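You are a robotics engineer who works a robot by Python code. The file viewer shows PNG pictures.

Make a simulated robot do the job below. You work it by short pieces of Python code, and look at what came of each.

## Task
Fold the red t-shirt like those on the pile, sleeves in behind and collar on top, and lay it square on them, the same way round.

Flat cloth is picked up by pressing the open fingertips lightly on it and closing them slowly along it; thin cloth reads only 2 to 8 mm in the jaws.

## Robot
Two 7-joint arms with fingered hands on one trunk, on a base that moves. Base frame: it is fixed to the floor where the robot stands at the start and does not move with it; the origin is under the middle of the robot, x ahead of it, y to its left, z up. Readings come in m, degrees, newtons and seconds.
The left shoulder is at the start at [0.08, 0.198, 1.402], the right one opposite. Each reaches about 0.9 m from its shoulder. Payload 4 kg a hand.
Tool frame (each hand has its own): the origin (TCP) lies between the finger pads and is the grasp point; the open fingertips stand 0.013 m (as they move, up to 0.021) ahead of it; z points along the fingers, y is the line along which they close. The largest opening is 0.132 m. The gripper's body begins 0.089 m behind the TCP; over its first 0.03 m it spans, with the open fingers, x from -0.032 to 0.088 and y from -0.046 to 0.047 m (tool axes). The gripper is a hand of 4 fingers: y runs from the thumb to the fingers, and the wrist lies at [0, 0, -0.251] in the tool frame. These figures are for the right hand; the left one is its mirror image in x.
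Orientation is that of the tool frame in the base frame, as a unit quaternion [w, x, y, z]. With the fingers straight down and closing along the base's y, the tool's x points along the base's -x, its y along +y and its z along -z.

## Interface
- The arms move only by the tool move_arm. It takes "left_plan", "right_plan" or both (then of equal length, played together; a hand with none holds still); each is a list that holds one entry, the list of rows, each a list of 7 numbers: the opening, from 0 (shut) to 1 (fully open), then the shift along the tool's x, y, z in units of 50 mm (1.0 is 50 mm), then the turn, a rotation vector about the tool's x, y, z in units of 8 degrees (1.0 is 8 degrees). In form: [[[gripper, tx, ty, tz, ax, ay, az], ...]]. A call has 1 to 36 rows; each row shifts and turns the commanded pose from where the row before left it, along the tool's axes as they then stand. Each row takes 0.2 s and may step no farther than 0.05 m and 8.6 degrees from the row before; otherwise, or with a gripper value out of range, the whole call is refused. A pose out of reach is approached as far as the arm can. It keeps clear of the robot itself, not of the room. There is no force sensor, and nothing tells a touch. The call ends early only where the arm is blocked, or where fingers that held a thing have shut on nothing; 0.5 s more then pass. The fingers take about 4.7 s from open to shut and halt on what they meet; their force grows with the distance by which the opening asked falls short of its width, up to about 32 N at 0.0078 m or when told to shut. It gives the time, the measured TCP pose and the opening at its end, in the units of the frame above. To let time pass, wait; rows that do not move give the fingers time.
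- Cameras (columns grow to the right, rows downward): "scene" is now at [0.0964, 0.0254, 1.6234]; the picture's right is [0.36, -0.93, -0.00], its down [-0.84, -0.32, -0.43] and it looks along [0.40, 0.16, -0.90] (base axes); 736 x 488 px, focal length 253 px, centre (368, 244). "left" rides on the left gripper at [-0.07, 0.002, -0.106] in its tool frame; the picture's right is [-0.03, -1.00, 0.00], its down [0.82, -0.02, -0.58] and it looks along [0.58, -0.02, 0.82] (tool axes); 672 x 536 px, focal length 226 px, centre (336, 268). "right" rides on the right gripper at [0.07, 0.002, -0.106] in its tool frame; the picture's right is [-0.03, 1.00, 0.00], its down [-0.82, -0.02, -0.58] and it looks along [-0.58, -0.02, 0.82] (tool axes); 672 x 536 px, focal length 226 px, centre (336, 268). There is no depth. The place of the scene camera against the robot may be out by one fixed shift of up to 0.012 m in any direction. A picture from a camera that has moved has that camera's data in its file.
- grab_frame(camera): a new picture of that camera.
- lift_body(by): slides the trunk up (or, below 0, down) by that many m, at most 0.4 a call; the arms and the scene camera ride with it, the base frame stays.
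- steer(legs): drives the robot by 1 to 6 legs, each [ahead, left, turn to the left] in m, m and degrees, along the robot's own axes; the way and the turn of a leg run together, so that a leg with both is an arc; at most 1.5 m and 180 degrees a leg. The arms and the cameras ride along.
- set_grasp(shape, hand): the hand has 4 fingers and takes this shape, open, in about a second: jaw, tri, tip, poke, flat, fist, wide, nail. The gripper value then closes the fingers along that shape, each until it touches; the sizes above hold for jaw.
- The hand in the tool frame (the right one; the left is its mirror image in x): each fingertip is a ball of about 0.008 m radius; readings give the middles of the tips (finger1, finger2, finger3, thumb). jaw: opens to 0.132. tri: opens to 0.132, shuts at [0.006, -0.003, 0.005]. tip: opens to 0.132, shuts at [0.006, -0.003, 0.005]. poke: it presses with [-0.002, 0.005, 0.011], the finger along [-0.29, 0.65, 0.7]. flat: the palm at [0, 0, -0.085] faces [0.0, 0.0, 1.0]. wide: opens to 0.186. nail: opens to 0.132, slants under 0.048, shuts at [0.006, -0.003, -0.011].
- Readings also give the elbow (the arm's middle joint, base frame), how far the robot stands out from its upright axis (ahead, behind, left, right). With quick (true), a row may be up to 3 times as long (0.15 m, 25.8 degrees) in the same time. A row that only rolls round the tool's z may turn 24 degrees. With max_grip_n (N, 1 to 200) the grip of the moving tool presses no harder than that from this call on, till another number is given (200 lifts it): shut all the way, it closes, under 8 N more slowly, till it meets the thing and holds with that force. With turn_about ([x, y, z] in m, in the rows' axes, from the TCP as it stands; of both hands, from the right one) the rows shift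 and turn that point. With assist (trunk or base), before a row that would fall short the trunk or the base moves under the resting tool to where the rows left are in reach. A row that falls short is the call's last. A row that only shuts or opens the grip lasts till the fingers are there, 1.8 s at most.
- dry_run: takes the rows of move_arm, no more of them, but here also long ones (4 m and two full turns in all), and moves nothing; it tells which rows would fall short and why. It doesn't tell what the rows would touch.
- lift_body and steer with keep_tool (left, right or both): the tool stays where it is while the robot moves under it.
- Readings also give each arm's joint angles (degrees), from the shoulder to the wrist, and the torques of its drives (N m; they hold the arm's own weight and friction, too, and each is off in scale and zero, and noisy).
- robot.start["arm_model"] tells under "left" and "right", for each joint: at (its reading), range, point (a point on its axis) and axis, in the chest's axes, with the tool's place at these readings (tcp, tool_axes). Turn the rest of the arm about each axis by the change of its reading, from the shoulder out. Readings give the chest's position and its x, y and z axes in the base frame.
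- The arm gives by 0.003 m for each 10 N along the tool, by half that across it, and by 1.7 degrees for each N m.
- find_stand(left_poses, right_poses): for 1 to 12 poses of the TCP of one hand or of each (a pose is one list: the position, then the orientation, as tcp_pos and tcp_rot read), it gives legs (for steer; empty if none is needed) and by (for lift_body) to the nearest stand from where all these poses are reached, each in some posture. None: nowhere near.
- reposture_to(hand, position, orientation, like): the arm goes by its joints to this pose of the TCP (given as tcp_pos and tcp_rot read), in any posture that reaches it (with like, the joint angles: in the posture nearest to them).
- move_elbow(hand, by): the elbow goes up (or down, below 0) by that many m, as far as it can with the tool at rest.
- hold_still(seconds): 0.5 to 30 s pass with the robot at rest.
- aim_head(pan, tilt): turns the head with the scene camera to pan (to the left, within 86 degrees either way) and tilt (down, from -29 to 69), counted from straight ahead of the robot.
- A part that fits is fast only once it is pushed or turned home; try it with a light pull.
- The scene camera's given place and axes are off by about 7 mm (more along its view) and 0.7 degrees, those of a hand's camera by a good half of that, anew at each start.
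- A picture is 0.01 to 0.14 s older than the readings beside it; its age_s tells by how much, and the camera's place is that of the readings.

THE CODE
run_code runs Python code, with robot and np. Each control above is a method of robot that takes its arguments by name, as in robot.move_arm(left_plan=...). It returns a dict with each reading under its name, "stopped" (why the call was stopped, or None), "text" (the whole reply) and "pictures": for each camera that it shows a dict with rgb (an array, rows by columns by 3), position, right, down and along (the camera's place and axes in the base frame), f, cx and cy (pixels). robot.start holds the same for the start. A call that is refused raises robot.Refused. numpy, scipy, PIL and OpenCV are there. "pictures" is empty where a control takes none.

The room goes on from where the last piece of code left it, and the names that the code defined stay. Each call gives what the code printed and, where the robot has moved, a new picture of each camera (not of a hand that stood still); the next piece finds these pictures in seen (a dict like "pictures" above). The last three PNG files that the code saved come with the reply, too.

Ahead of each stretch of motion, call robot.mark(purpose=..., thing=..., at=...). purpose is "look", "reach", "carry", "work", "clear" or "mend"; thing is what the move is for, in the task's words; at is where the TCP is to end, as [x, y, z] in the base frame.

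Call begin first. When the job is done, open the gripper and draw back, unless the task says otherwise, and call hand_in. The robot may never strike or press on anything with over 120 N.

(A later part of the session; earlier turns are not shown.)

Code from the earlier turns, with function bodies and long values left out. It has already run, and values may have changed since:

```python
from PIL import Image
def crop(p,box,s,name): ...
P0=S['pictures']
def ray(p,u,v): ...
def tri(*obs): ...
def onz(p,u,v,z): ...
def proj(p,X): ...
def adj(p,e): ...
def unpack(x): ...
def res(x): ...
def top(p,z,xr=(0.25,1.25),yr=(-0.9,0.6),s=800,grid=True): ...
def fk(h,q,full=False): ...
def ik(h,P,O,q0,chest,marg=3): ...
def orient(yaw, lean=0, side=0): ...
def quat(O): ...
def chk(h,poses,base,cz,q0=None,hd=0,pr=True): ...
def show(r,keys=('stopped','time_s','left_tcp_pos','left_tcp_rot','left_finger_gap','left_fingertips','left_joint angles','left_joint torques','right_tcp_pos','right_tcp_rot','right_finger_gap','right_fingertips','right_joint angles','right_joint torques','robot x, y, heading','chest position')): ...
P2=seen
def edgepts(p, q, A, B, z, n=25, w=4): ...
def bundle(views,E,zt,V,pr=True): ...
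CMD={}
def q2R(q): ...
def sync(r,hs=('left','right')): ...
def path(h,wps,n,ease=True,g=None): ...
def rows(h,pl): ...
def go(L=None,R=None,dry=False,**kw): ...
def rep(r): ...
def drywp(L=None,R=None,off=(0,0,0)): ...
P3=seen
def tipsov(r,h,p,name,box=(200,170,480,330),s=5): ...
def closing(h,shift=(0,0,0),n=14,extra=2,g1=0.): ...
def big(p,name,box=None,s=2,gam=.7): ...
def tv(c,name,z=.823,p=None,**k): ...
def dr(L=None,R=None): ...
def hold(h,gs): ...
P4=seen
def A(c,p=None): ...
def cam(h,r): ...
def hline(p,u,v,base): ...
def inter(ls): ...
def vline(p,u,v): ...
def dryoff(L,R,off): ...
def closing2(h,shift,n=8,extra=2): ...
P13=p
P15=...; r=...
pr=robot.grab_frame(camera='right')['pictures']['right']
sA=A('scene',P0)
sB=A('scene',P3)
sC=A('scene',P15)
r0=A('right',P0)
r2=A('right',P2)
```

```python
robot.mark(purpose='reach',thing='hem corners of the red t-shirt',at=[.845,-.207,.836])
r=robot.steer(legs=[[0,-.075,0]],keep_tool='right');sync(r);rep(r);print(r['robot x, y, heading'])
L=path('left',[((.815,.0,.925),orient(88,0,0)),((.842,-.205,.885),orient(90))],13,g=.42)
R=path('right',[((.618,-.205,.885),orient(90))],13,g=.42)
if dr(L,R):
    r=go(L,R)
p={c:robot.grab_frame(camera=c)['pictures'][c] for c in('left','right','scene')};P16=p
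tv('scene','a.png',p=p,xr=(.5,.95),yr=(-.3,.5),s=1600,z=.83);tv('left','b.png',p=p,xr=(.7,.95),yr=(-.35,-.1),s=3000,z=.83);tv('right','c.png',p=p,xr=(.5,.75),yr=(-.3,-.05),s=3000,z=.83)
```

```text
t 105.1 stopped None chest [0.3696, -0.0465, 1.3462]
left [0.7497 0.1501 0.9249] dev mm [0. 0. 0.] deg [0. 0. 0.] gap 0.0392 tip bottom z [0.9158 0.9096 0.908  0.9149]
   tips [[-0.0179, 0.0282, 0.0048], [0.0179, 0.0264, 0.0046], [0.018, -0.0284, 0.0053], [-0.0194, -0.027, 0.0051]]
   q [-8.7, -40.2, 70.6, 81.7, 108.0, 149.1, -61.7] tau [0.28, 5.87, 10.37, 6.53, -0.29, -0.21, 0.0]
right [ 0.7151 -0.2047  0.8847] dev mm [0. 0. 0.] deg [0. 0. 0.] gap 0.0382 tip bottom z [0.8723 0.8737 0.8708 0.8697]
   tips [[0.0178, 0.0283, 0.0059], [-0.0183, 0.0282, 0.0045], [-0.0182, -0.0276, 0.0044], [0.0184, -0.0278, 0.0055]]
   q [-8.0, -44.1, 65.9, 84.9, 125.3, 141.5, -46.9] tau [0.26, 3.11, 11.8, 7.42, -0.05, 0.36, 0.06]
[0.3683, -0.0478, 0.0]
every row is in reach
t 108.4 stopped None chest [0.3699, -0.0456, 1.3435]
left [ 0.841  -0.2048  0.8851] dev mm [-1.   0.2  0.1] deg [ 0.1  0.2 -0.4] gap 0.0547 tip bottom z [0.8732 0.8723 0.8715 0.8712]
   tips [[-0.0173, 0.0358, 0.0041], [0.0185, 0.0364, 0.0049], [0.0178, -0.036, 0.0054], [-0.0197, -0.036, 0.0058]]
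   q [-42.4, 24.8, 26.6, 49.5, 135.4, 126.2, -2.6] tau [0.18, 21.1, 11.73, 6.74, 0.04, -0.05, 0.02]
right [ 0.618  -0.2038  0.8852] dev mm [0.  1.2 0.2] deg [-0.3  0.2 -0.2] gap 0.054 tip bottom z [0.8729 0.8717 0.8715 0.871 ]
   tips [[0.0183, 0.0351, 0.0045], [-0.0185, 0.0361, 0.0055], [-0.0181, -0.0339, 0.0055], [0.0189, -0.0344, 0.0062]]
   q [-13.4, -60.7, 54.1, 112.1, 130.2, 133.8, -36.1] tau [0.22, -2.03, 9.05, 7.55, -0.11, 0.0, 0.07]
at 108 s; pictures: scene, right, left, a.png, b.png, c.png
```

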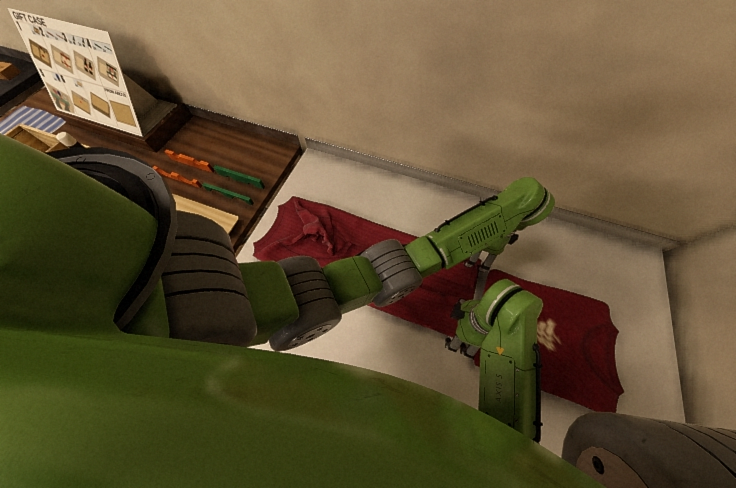

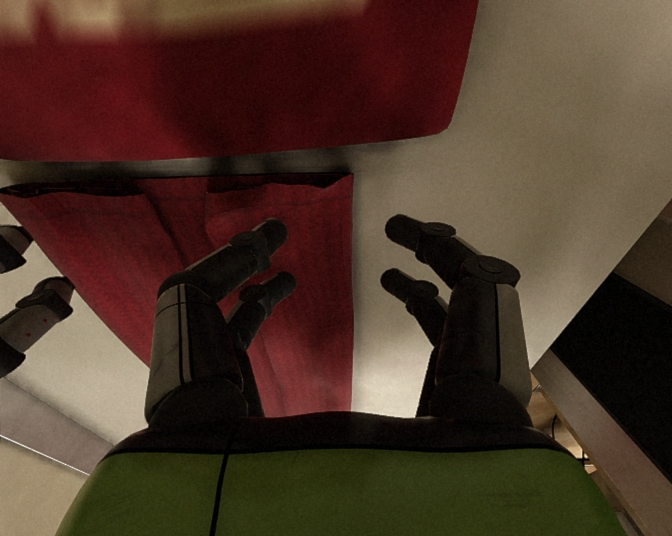

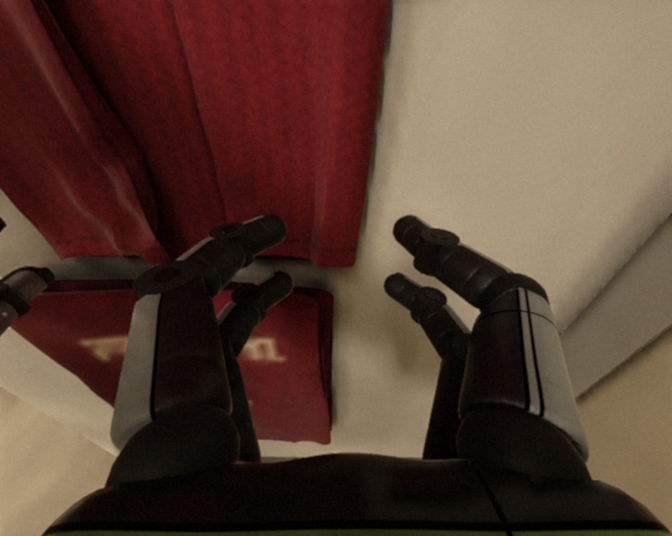

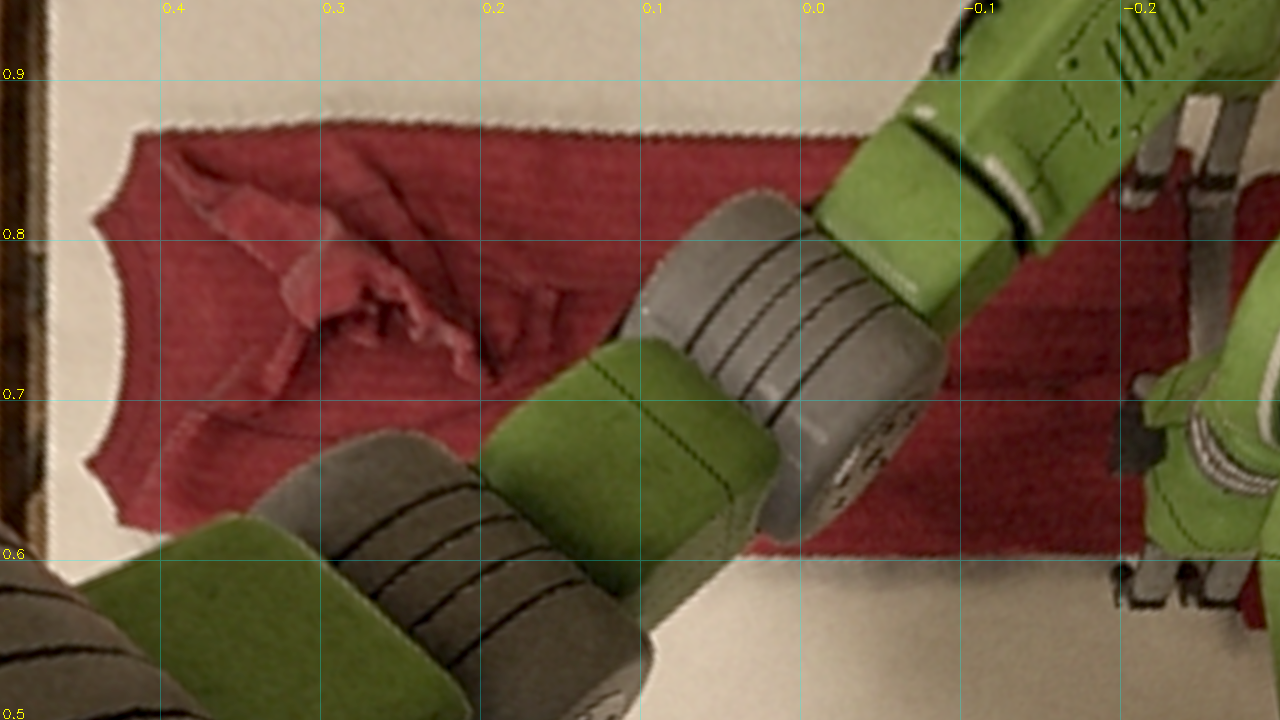

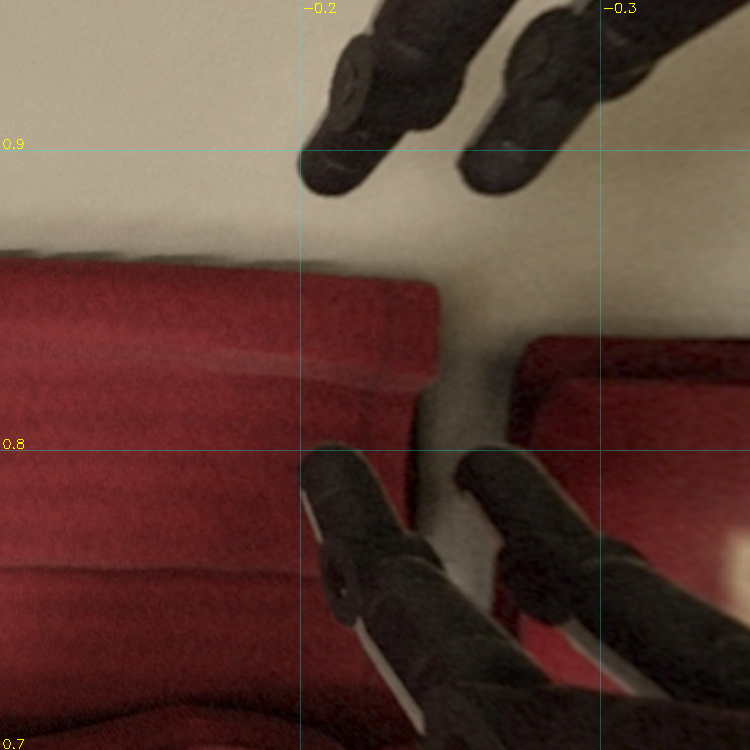

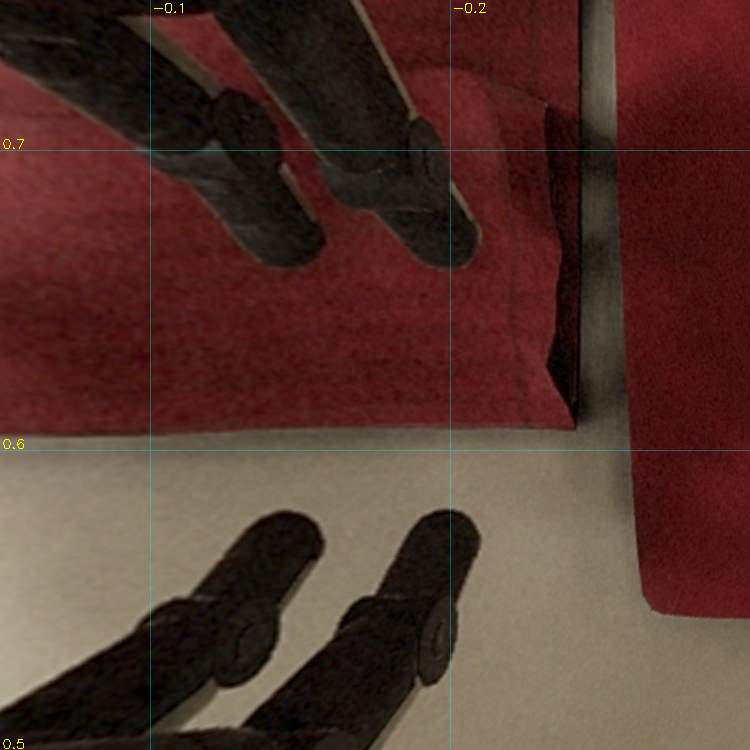

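```python
big(P16['scene'],'a.png',(280,190,370,280),12,.5)
l15=A('left',P15);s16=A('scene',P16)
for nm,uv in(('lobe corner',(309.3,137.3)),('lobe top',(130+680/3,285/3)),('tip',(130+490/3,760/3)),('cuff',(130+625/3,592/3))):
    print(nm,[(np.round(onz(l15,*uv,z),3).tolist(),np.round((proj(s16,onz(l15,*uv,z))+.5-[280,190])*12).tolist()) for z in(.85,.87,.89)])
```

```text
lobe corner [([0.734, 0.293, 0.85], [310.0, 552.0]), ([0.736, 0.291, 0.87], [303.0, 512.0]), ([0.738, 0.289, 0.89], [295.0, 470.0])]
lobe top [([0.769, 0.316, 0.85], [293.0, 416.0]), ([0.768, 0.311, 0.87], [287.0, 388.0]), ([0.766, 0.307, 0.89], [281.0, 359.0])]
tip [([0.709, 0.203, 0.85], [581.0, 745.0]), ([0.713, 0.211, 0.87], [550.0, 686.0]), ([0.718, 0.219, 0.89], [517.0, 626.0])]
cuff [([0.752, 0.249, 0.85], [491.0, 545.0]), ([0.752, 0.252, 0.87], [468.0, 506.0]), ([0.753, 0.255, 0.89], [444.0, 464.0])]
at 108 s; pictures: a.png
```

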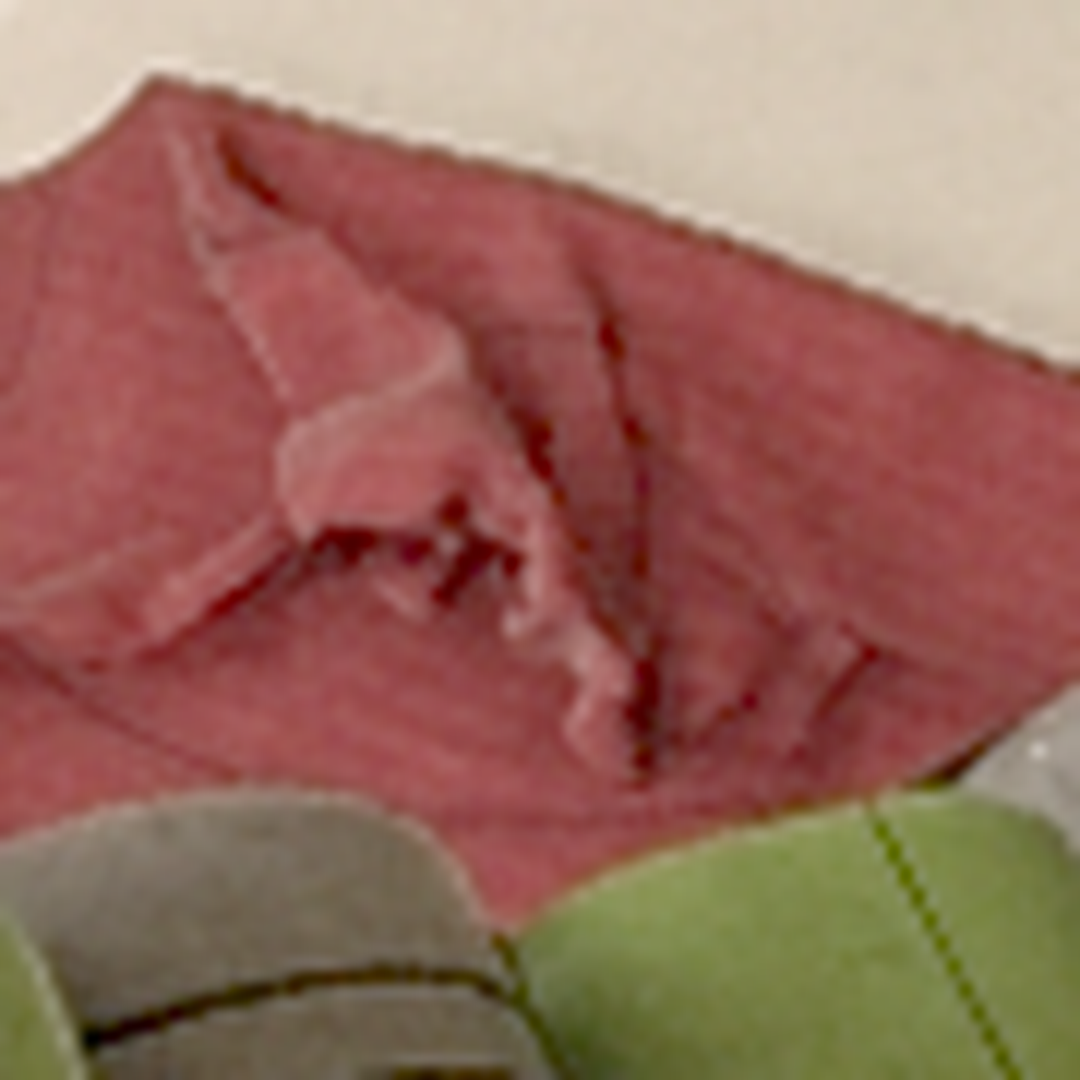

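```python
L=path('left',[((.832,-.208,.860),orient(90,-3)),((.830,-.209,.8345),orient(90,-4))],6)
R=path('right',[((.634,-.207,.860),orient(90,3)),((.636,-.208,.8345),orient(90,4))],6)
if dr(L,R):
    r=go(L,R)
```

```text
every row is in reach
t 109.9 stopped None chest [0.3697, -0.0459, 1.3487]
left [ 0.8294 -0.209   0.8361] dev mm [-0.6  0.   1.6] deg [-0.1 -0.2  0.1] gap 0.0551 tip bottom z [0.8264 0.8257 0.8203 0.8199]
   tips [[-0.0173, 0.0358, 0.0041], [0.0185, 0.0364, 0.0049], [0.0178, -0.036, 0.0054], [-0.0197, -0.036, 0.0058]]
   q [-42.3, 28.9, 19.1, 43.4, 144.3, 115.4, 4.1] tau [0.33, 20.78, 10.93, 5.97, 0.17, 0.01, 0.03]
right [ 0.6369 -0.2067  0.8366] dev mm [0.9 1.3 2.1] deg [ 0.  -0.1 -0.1] gap 0.054 tip bottom z [0.8216 0.8206 0.8255 0.8248]
   tips [[0.0183, 0.0351, 0.0045], [-0.0185, 0.0361, 0.0055], [-0.0181, -0.0339, 0.0055], [0.0189, -0.0344, 0.0062]]
   q [-12.1, -54.5, 43.4, 109.4, 140.5, 115.9, -26.4] tau [-0.01, -0.95, 5.91, 5.59, 0.05, -0.24, 0.05]
at 110 s; pictures: scene, right, left
```

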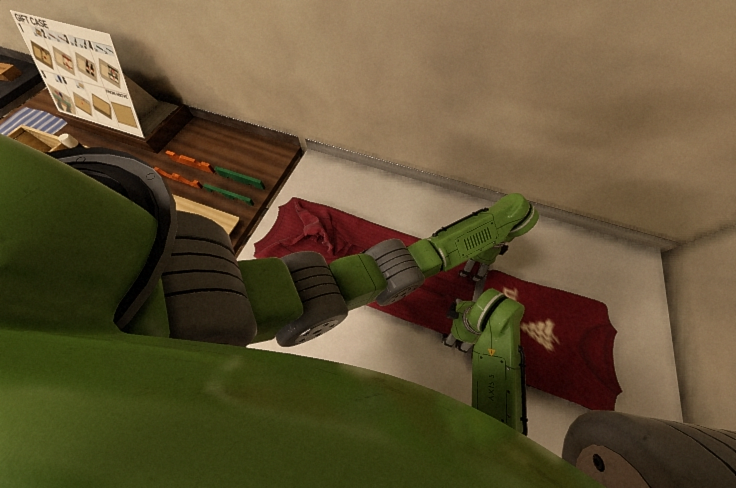

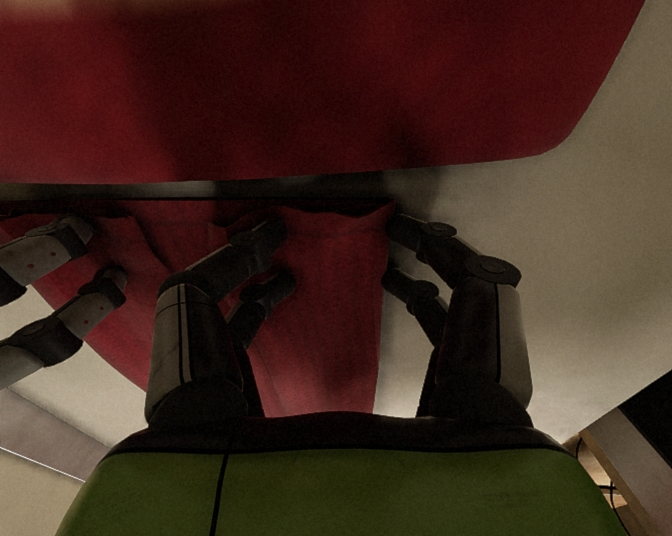

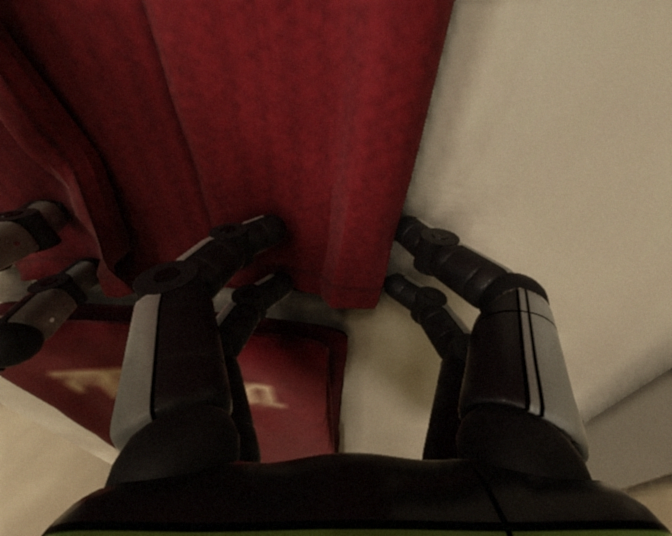

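```python
robot.mark(purpose='work',thing='pinch the hem corners of the red t-shirt',at=[.842,-.209,.836])
r=go(closing2('left',(.012,0,.001),n=12),closing2('right',(-.012,0,.001),n=12))
p={c:robot.grab_frame(camera=c)['pictures'][c] for c in('left','right')}
big(p['left'],'a.png',(200,130,480,400),4,.5);big(p['right'],'b.png',(200,150,480,420),4,.45)
```

```text
t 113.2 stopped None chest [0.3695, -0.0458, 1.3485]
left [ 0.8407 -0.2084  0.8366] dev mm [-1.3  0.6  1.1] deg [-0.1 -0.   0.1] gap 0.0158 tip bottom z [0.8278 0.8273 0.8261 0.8257]
   tips [[-0.0176, 0.0072, 0.0013], [0.0178, 0.0093, 0.002], [0.0174, -0.0086, 0.0019], [-0.0191, -0.0097, 0.0022]]
   q [-41.3, 32.0, 17.2, 40.9, 145.3, 113.7, 4.0] tau [2.14, 21.51, 11.43, 6.49, -1.07, -0.98, -0.01]
right [ 0.6244 -0.207   0.8366] dev mm [0.4 1.  1.1] deg [-0.  -0.1  0. ] gap 0.0169 tip bottom z [0.8288 0.8264 0.8281 0.8272]
   tips [[0.0175, 0.0048, -0.0005], [-0.0182, 0.0093, 0.0015], [-0.0179, -0.0086, 0.0011], [0.0176, -0.0125, 0.0023]]
   q [-12.9, -56.5, 42.3, 111.6, 141.3, 114.3, -24.9] tau [-0.06, -3.78, 4.1, 5.99, 0.02, 1.0, 0.11]
at 113 s; pictures: scene, right, left, a.png, b.png
```

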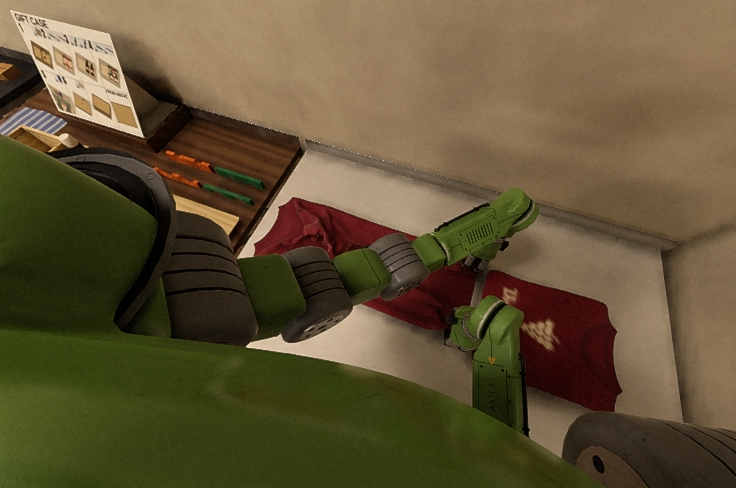

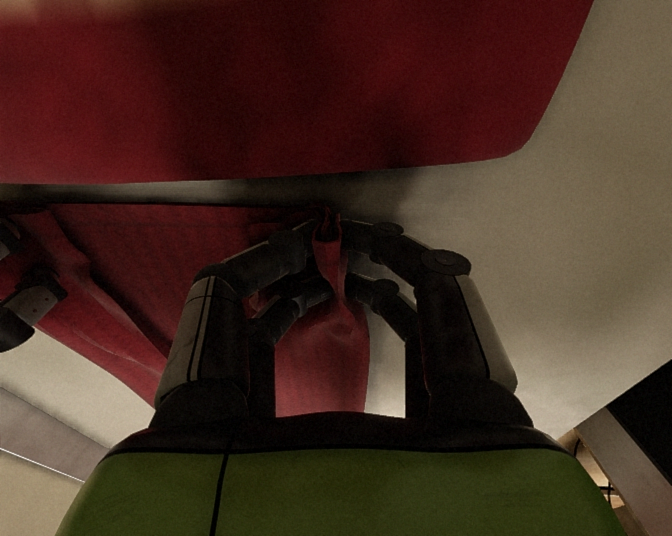

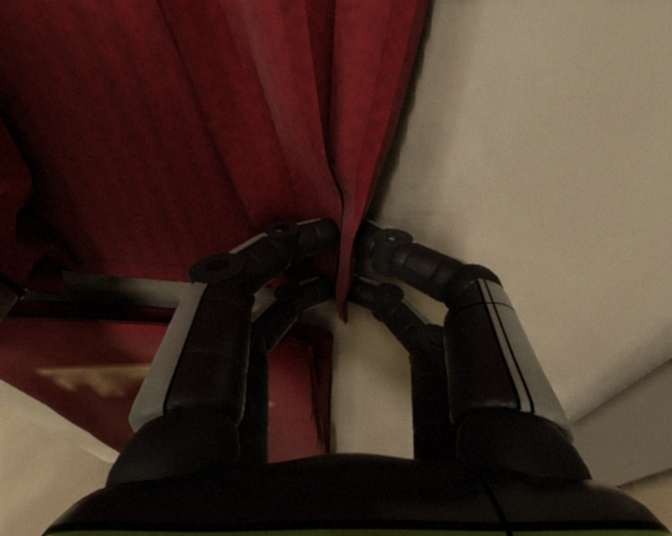

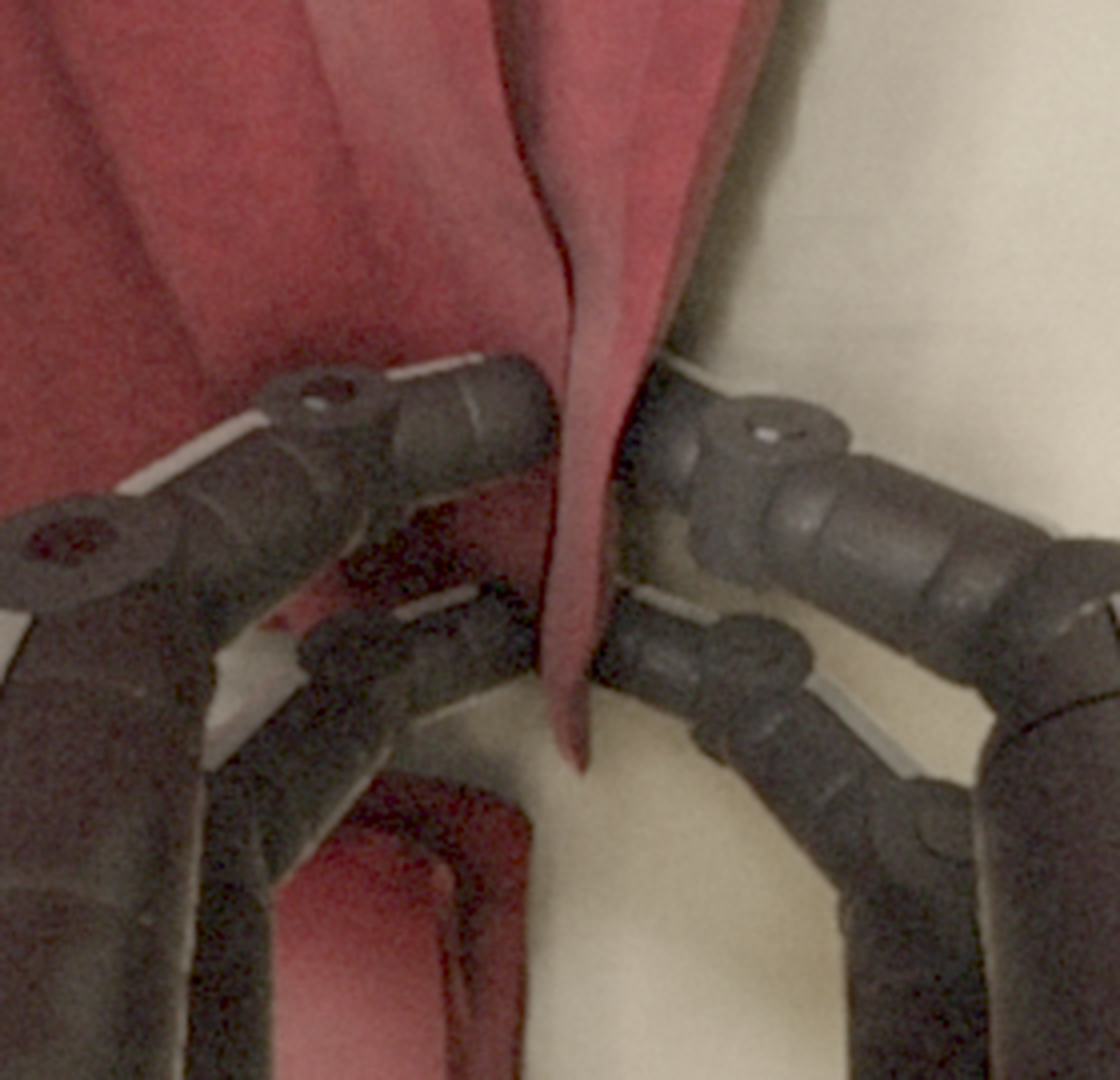

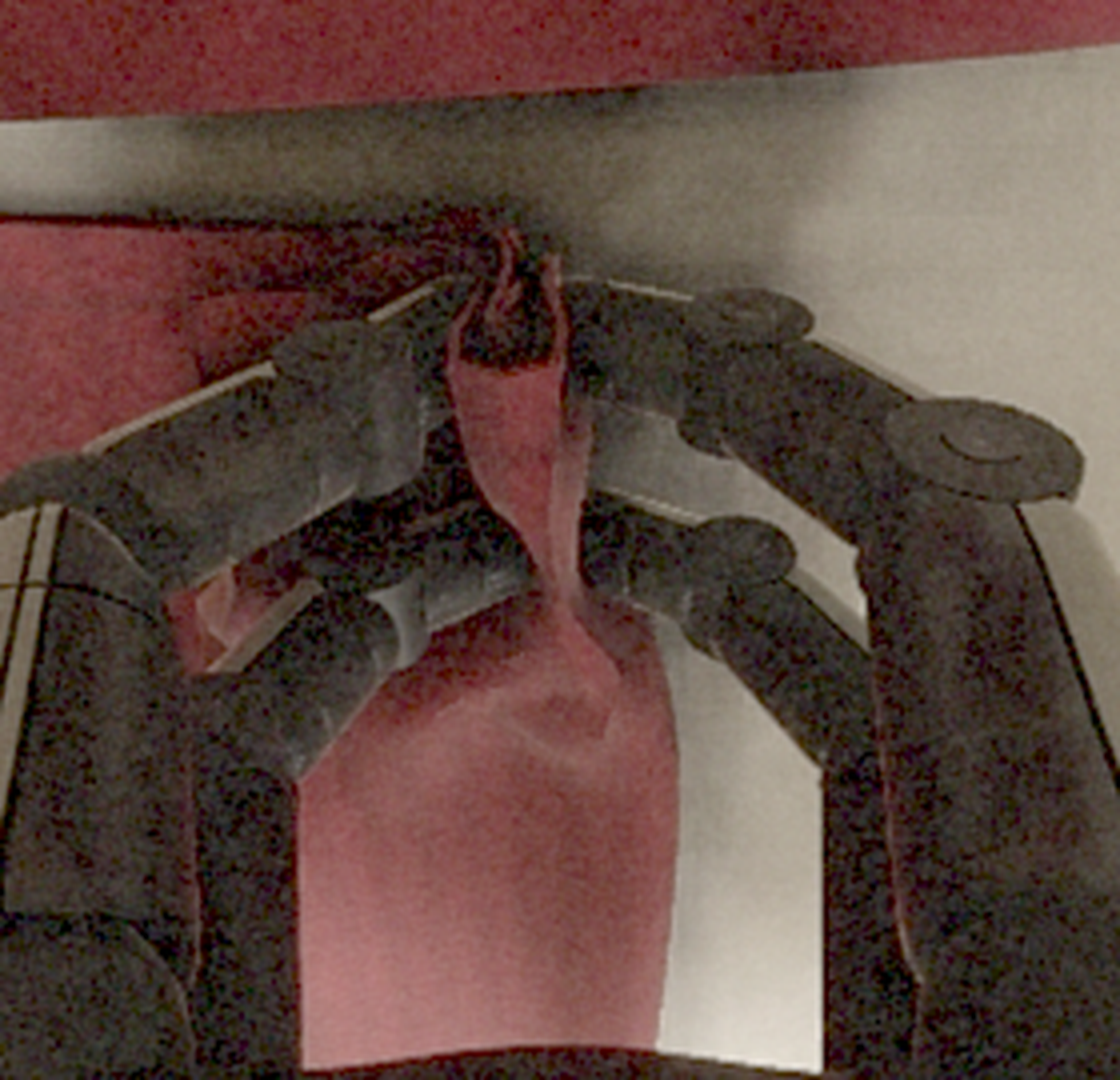

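```python
L=path('left',[((.840,-.210,.875),orient(90,-3)),((.840,-.232,.942),orient(90,-2))],7)
R=path('right',[((.626,-.209,.875),orient(90,3)),((.626,-.231,.942),orient(90,0))],7)
if dr(L,R):
    robot.mark(purpose='carry',thing='lower half of the red t-shirt onto the pile',at=[.80,-.534,.875])
    r=go(L,R)
    if r['stopped'] is None:
        r=robot.steer(legs=[[-.04,-.275,0]]);sync(r);rep(r);print(r['robot x, y, heading'],r['stands out'])
p={c:robot.grab_frame(camera=c)['pictures'][c] for c in('left','right','scene')};P17=p
tv('scene','a.png',p=p,xr=(.45,.95),yr=(-.7,.25),s=1400,z=.84)
```

```text
every row is in reach
t 117.5 stopped None chest [0.3701, -0.0461, 1.3484]
left [ 0.8385 -0.2311  0.9414] dev mm [-1.5  0.9 -0.6] deg [-0.2  0.3  0. ] gap 0.0155 tip bottom z [0.9323 0.9318 0.9312 0.9306]
   tips [[-0.0176, 0.0072, 0.0013], [0.0178, 0.0093, 0.002], [0.0174, -0.0086, 0.0019], [-0.0189, -0.0109, 0.0023]]
   q [-43.8, 29.7, 31.5, 43.1, 132.1, 134.0, -5.5] tau [1.63, 23.65, 12.84, 7.02, -0.66, -0.6, -0.02]
right [ 0.6266 -0.2302  0.9426] dev mm [0.6 0.8 0.6] deg [ 0.2 -0.2 -0.2] gap 0.0169 tip bottom z [0.935  0.9331 0.9336 0.9323]
   tips [[0.0175, 0.0048, -0.0005], [-0.0182, 0.0093, 0.0015], [-0.0179, -0.0086, 0.0011], [0.0176, -0.0125, 0.0023]]
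   q [-4.0, -67.5, 66.9, 112.1, 122.5, 144.8, -53.4] tau [-0.07, -1.56, 7.56, 7.39, -0.08, 0.61, 0.08]
t 120.2 stopped None chest [0.3292, -0.3265, 1.3485]
left [ 0.7973 -0.513   0.9417] dev mm [0. 0. 0.] deg [0. 0. 0.] gap 0.0155 tip bottom z [0.9327 0.932  0.9314 0.9311]
   tips [[-0.0176, 0.0072, 0.0013], [0.0178, 0.0093, 0.002], [0.0174, -0.0086, 0.0019], [-0.0189, -0.0109, 0.0023]]
   q [-44.0, 29.9, 31.4, 42.9, 131.8, 134.0, -5.4] tau [2.21, 22.81, 13.19, 7.4, -0.68, -0.61, -0.02]
right [ 0.5848 -0.5107  0.9424] dev mm [0. 0. 0.] deg [0. 0. 0.] gap 0.0169 tip bottom z [0.9349 0.9329 0.9333 0.9321]
   tips [[0.0175, 0.0048, -0.0005], [-0.0182, 0.0093, 0.0015], [-0.0179, -0.0086, 0.0011], [0.0176, -0.0125, 0.0023]]
   q [-4.3, -67.5, 67.0, 112.1, 122.1, 145.1, -53.4] tau [-0.83, -1.84, 8.08, 6.54, -0.26, 0.77, 0.06]
[0.3274, -0.3243, -0.3] [0.53, 0.28, 0.29, 0.28]
at 121 s; pictures: scene, right, left, a.png
```

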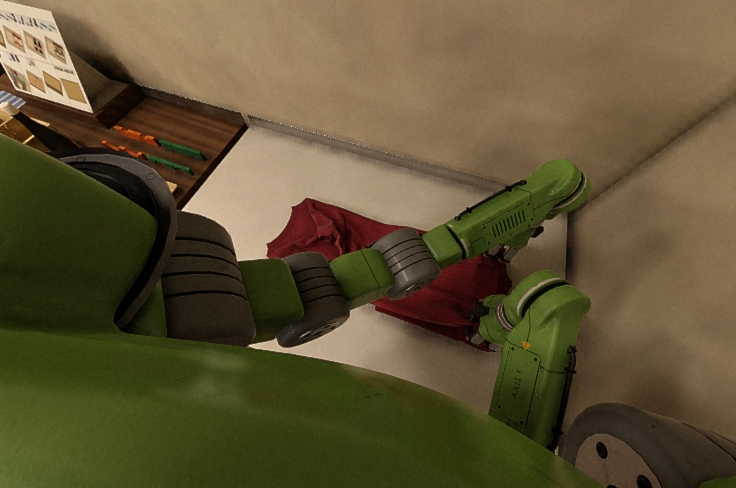

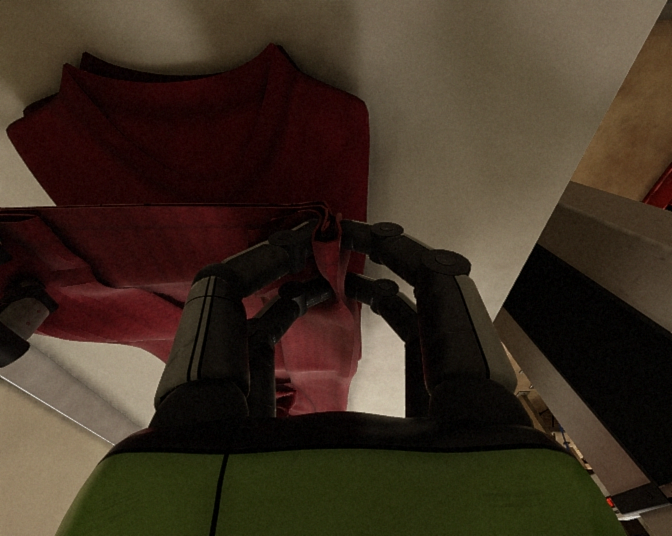

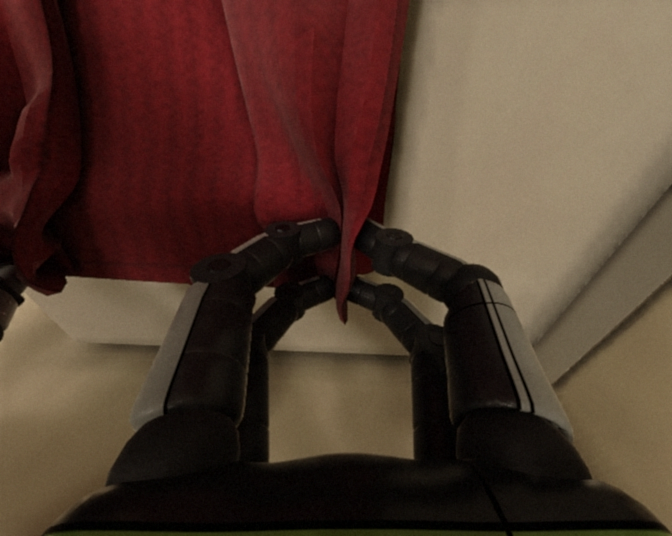

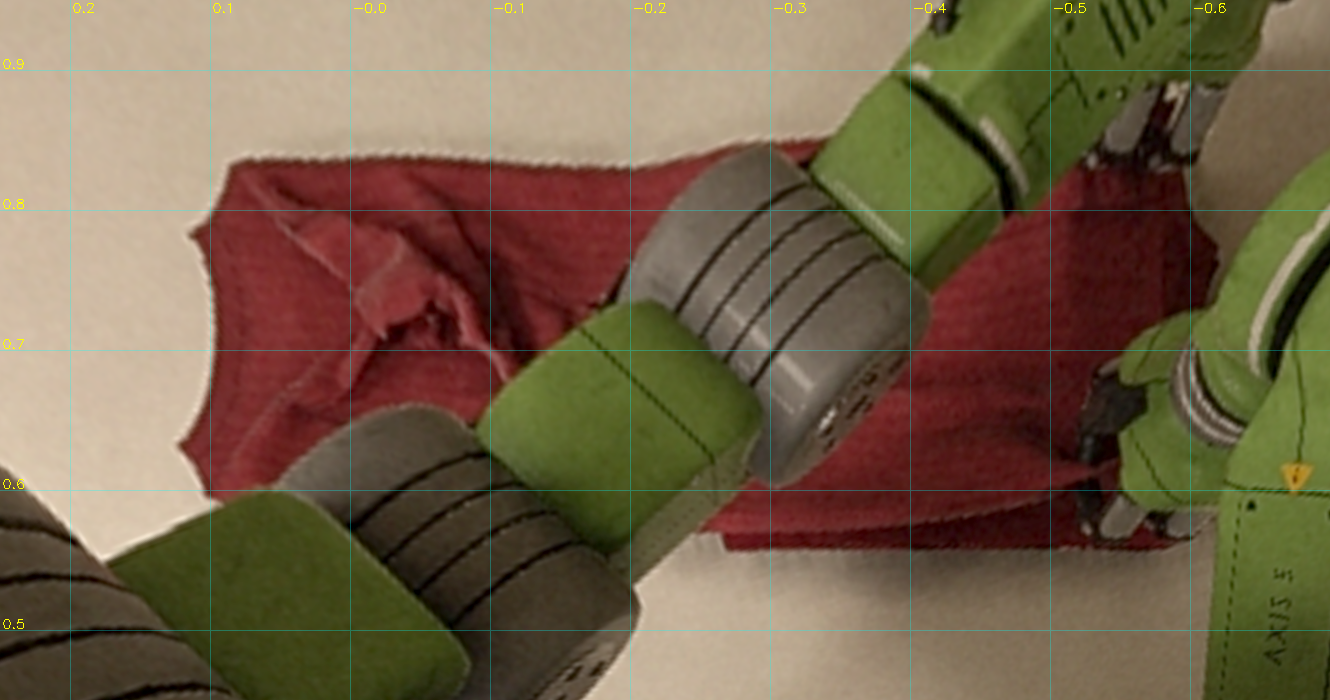

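```python
L=path('left',[((.801,-.527,.905),orient(90,-2)),((.802,-.536,.868),orient(90,-2))],6)
R=path('right',[((.590,-.526,.905),orient(90,0)),((.592,-.535,.868),orient(90,0))],6)
if dr(L,R):
    r=go(L,R)
p={c:robot.grab_frame(camera=c)['pictures'][c] for c in('left','right','scene')};P18=p
tv('scene','a.png',p=p,xr=(.45,.95),yr=(-.7,.25),s=1400,z=.85);tv('right','b.png',p=p,xr=(.48,.88),yr=(-.68,-.25),s=2200,z=.853);tv('left','c.png',p=p,xr=(.55,.92),yr=(-.68,-.3),s=2200,z=.853)
```

```text
every row is in reach
t 124.3 stopped None chest [0.3264, -0.3227, 1.3457]
left [ 0.8013 -0.5348  0.8739] dev mm [-0.7  1.2  5.9] deg [-0.1 -0.1 -0.2] gap 0.0155 tip bottom z [0.8648 0.8642 0.8637 0.8638]
   tips [[-0.0176, 0.0072, 0.0013], [0.0178, 0.0093, 0.002], [0.0174, -0.0086, 0.0019], [-0.0176, -0.0097, 0.0018]]
   q [-45.4, 40.0, 16.1, 35.2, 144.2, 113.1, 8.2] tau [1.83, 18.58, 8.84, 4.84, -0.67, -0.79, 0.02]
right [ 0.5925 -0.5325  0.874 ] dev mm [0.5 2.5 6. ] deg [-0.2 -0.5 -0.2] gap 0.0169 tip bottom z [0.8665 0.8644 0.8649 0.8639]
   tips [[0.0175, 0.0048, -0.0005], [-0.0182, 0.0093, 0.0015], [-0.0179, -0.0086, 0.0011], [0.0176, -0.0125, 0.0023]]
   q [3.5, -55.7, 49.9, 110.8, 131.6, 132.0, -51.7] tau [0.17, -3.16, 2.91, 2.93, -0.44, 0.34, 0.1]
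at 125 s; pictures: scene, right, left, a.png, b.png, c.png
```

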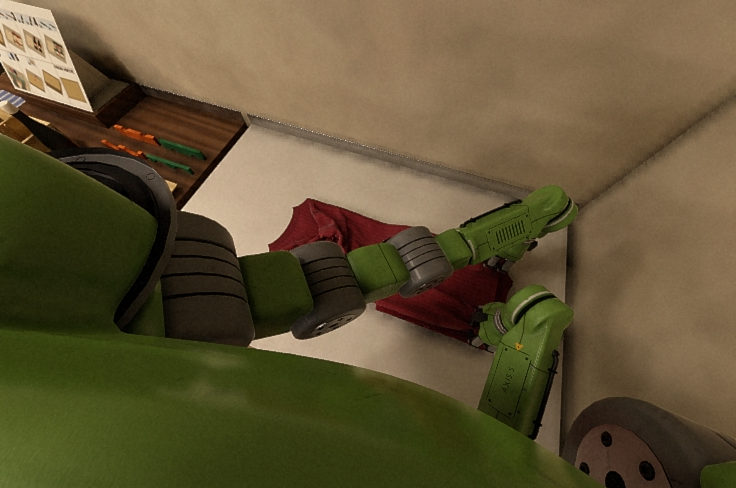

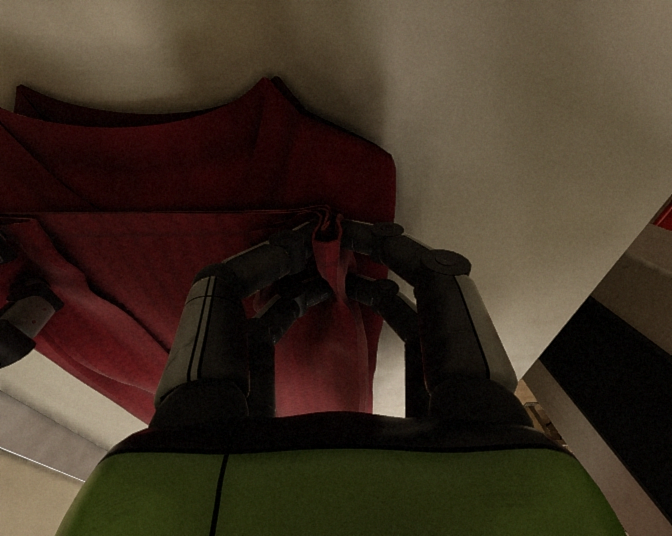

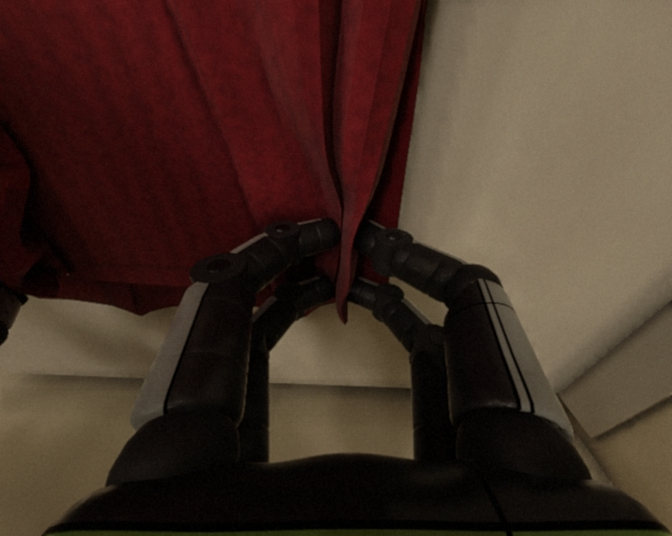

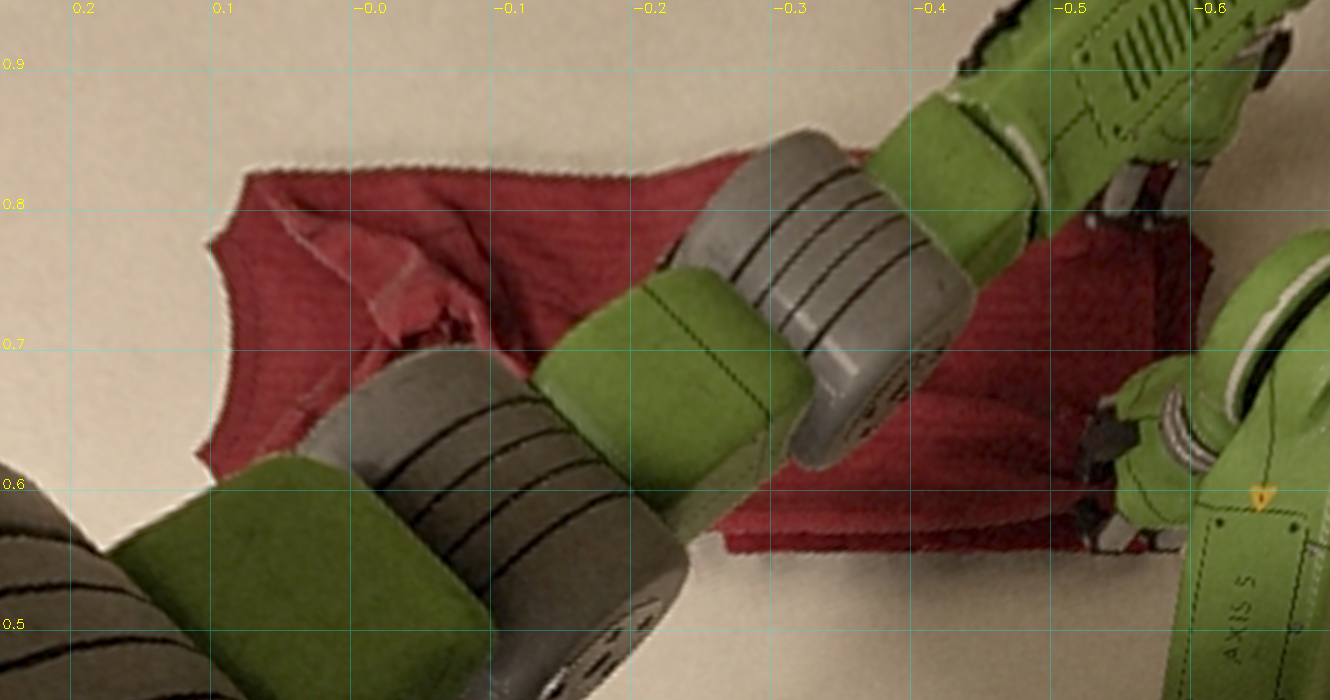

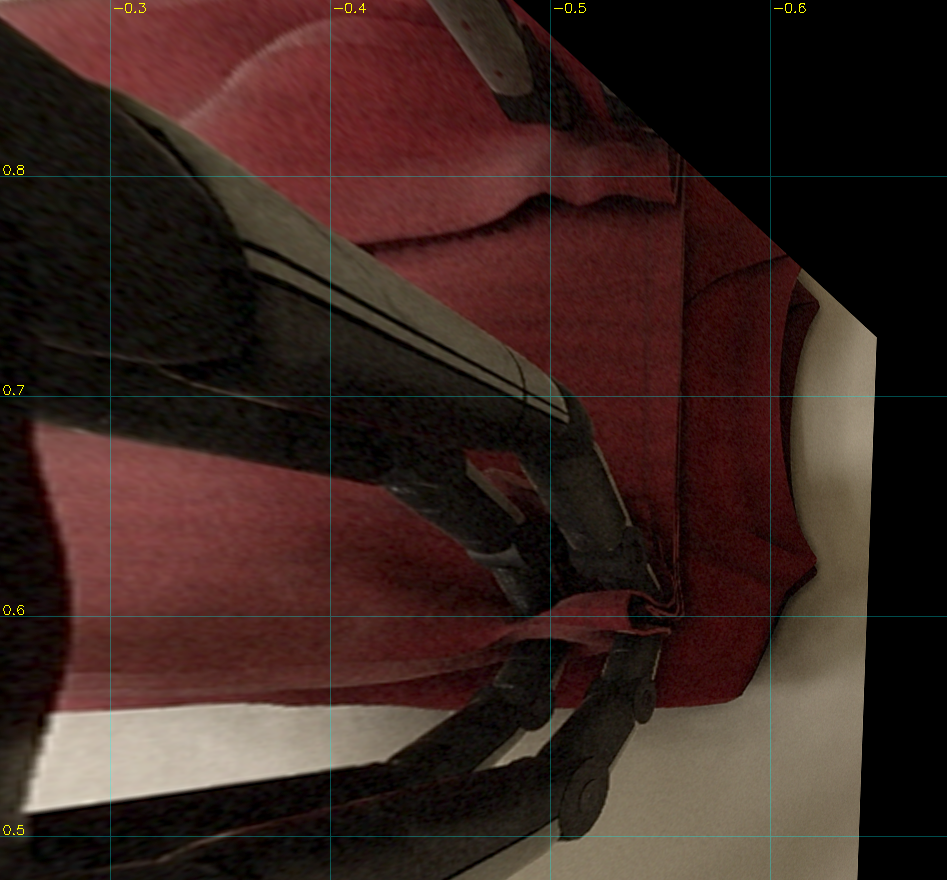

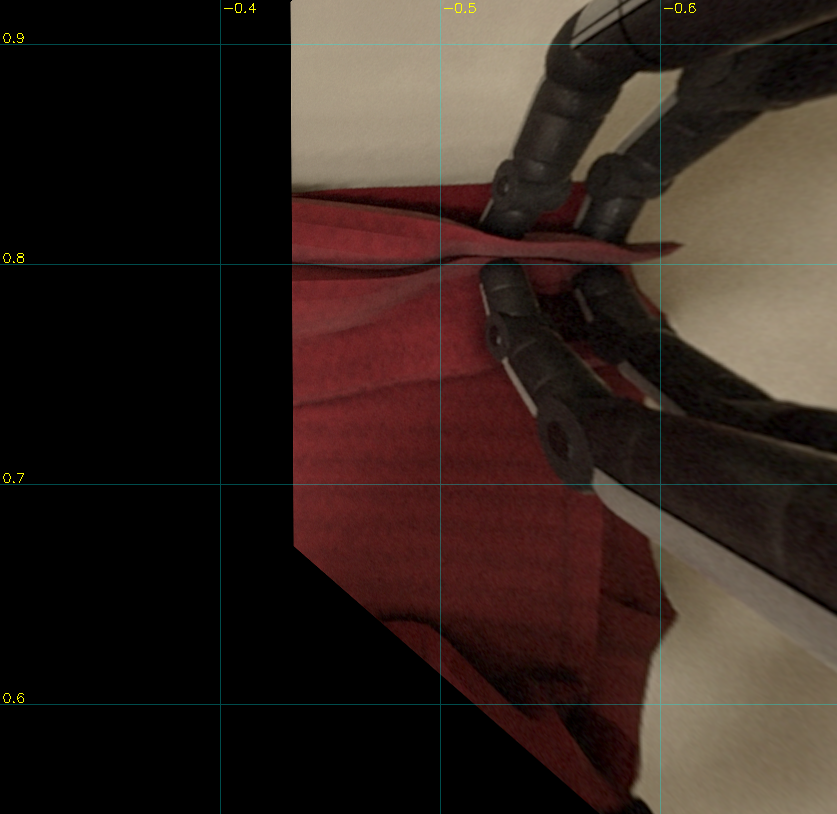

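```python
gs=[.035,.07,.105,.14,.175,.21,.245,.28,.315,.35,.35,.35,.35]
L=path('left',[((.803,-.535,.880),orient(90,-2)),((.822,-.535,.882),orient(90,0)),((.826,-.530,.900),orient(90,1)),((.820,-.495,.950),orient(90,0))],13,g=gs)
R=path('right',[((.591,-.533,.880),orient(90,0)),((.572,-.530,.882),orient(90,-2)),((.570,-.522,.900),orient(90,-2)),((.590,-.480,.945),orient(90,0))],13,g=gs)
# time the sideways push with the opening: 8 slow rows, then 5 for the lift
def seg(h,parts):
    c=CMD[h];out=[]
    for wps,n,g,ease in parts:
        pl=path(h,wps,n,ease=ease,g=g);out+=pl;CMD[h]=list(pl[-1])
    CMD[h]=c;return out
L=seg('left',[([((.802,-.535,.879),orient(90,-2))],2,.06,False),([((.824,-.535,.882),orient(90,0))],6,.28,False),([((.826,-.528,.905),orient(90,0)),((.820,-.495,.950),orient(90,0))],6,.35,True)])
R=seg('right',[([((.592,-.533,.879),orient(90,0))],2,.06,False),([((.570,-.528,.882),orient(90,-2))],6,.28,False),([((.570,-.518,.905),orient(90,-2)),((.590,-.480,.945),orient(90,0))],6,.35,True)])
if dr(L,R):
    robot.mark(purpose='clear',thing='hem of the red t-shirt',at=[.82,-.495,.95])
    r=go(L,R)
p={c:robot.grab_frame(camera=c)['pictures'][c] for c in('left','right','scene')};P19=p
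tv('right','b.png',p=p,xr=(.48,.88),yr=(-.68,-.25),s=2200,z=.865);tv('left','c.png',p=p,xr=(.5,.92),yr=(-.68,-.3),s=2200,z=.865)
```

```text
every row is in reach
t 129.6 stopped None chest [0.3296, -0.3249, 1.3511]
left [ 0.8202 -0.4929  0.9495] dev mm [ 0.2  2.1 -0.5] deg [ 0.   0.2 -0.2] gap 0.0457 tip bottom z [0.9357 0.9364 0.9364 0.9359]
   tips [[-0.0181, 0.0304, 0.0059], [0.0181, 0.031, 0.0052], [0.0175, -0.0304, 0.005], [-0.0185, -0.0304, 0.0055]]
   q [-41.5, 28.3, 34.9, 41.4, 131.7, 132.1, -6.9] tau [0.47, 21.79, 12.51, 7.02, 0.04, -0.08, -0.03]
right [ 0.589  -0.4784  0.9449] dev mm [-1.   1.6 -0.1] deg [-0.2  0.1 -0.2] gap 0.0446 tip bottom z [0.9302 0.9318 0.9306 0.9311]
   tips [[0.018, 0.0316, 0.0068], [-0.0175, 0.0317, 0.0051], [-0.0183, -0.0314, 0.0062], [0.0189, -0.0302, 0.0058]]
   q [-14.1, -60.8, 62.2, 113.3, 115.2, 153.1, -50.5] tau [-1.08, -0.19, 8.58, 7.48, -0.05, 0.08, 0.06]
at 130 s; pictures: scene, right, left, b.png, c.png
```

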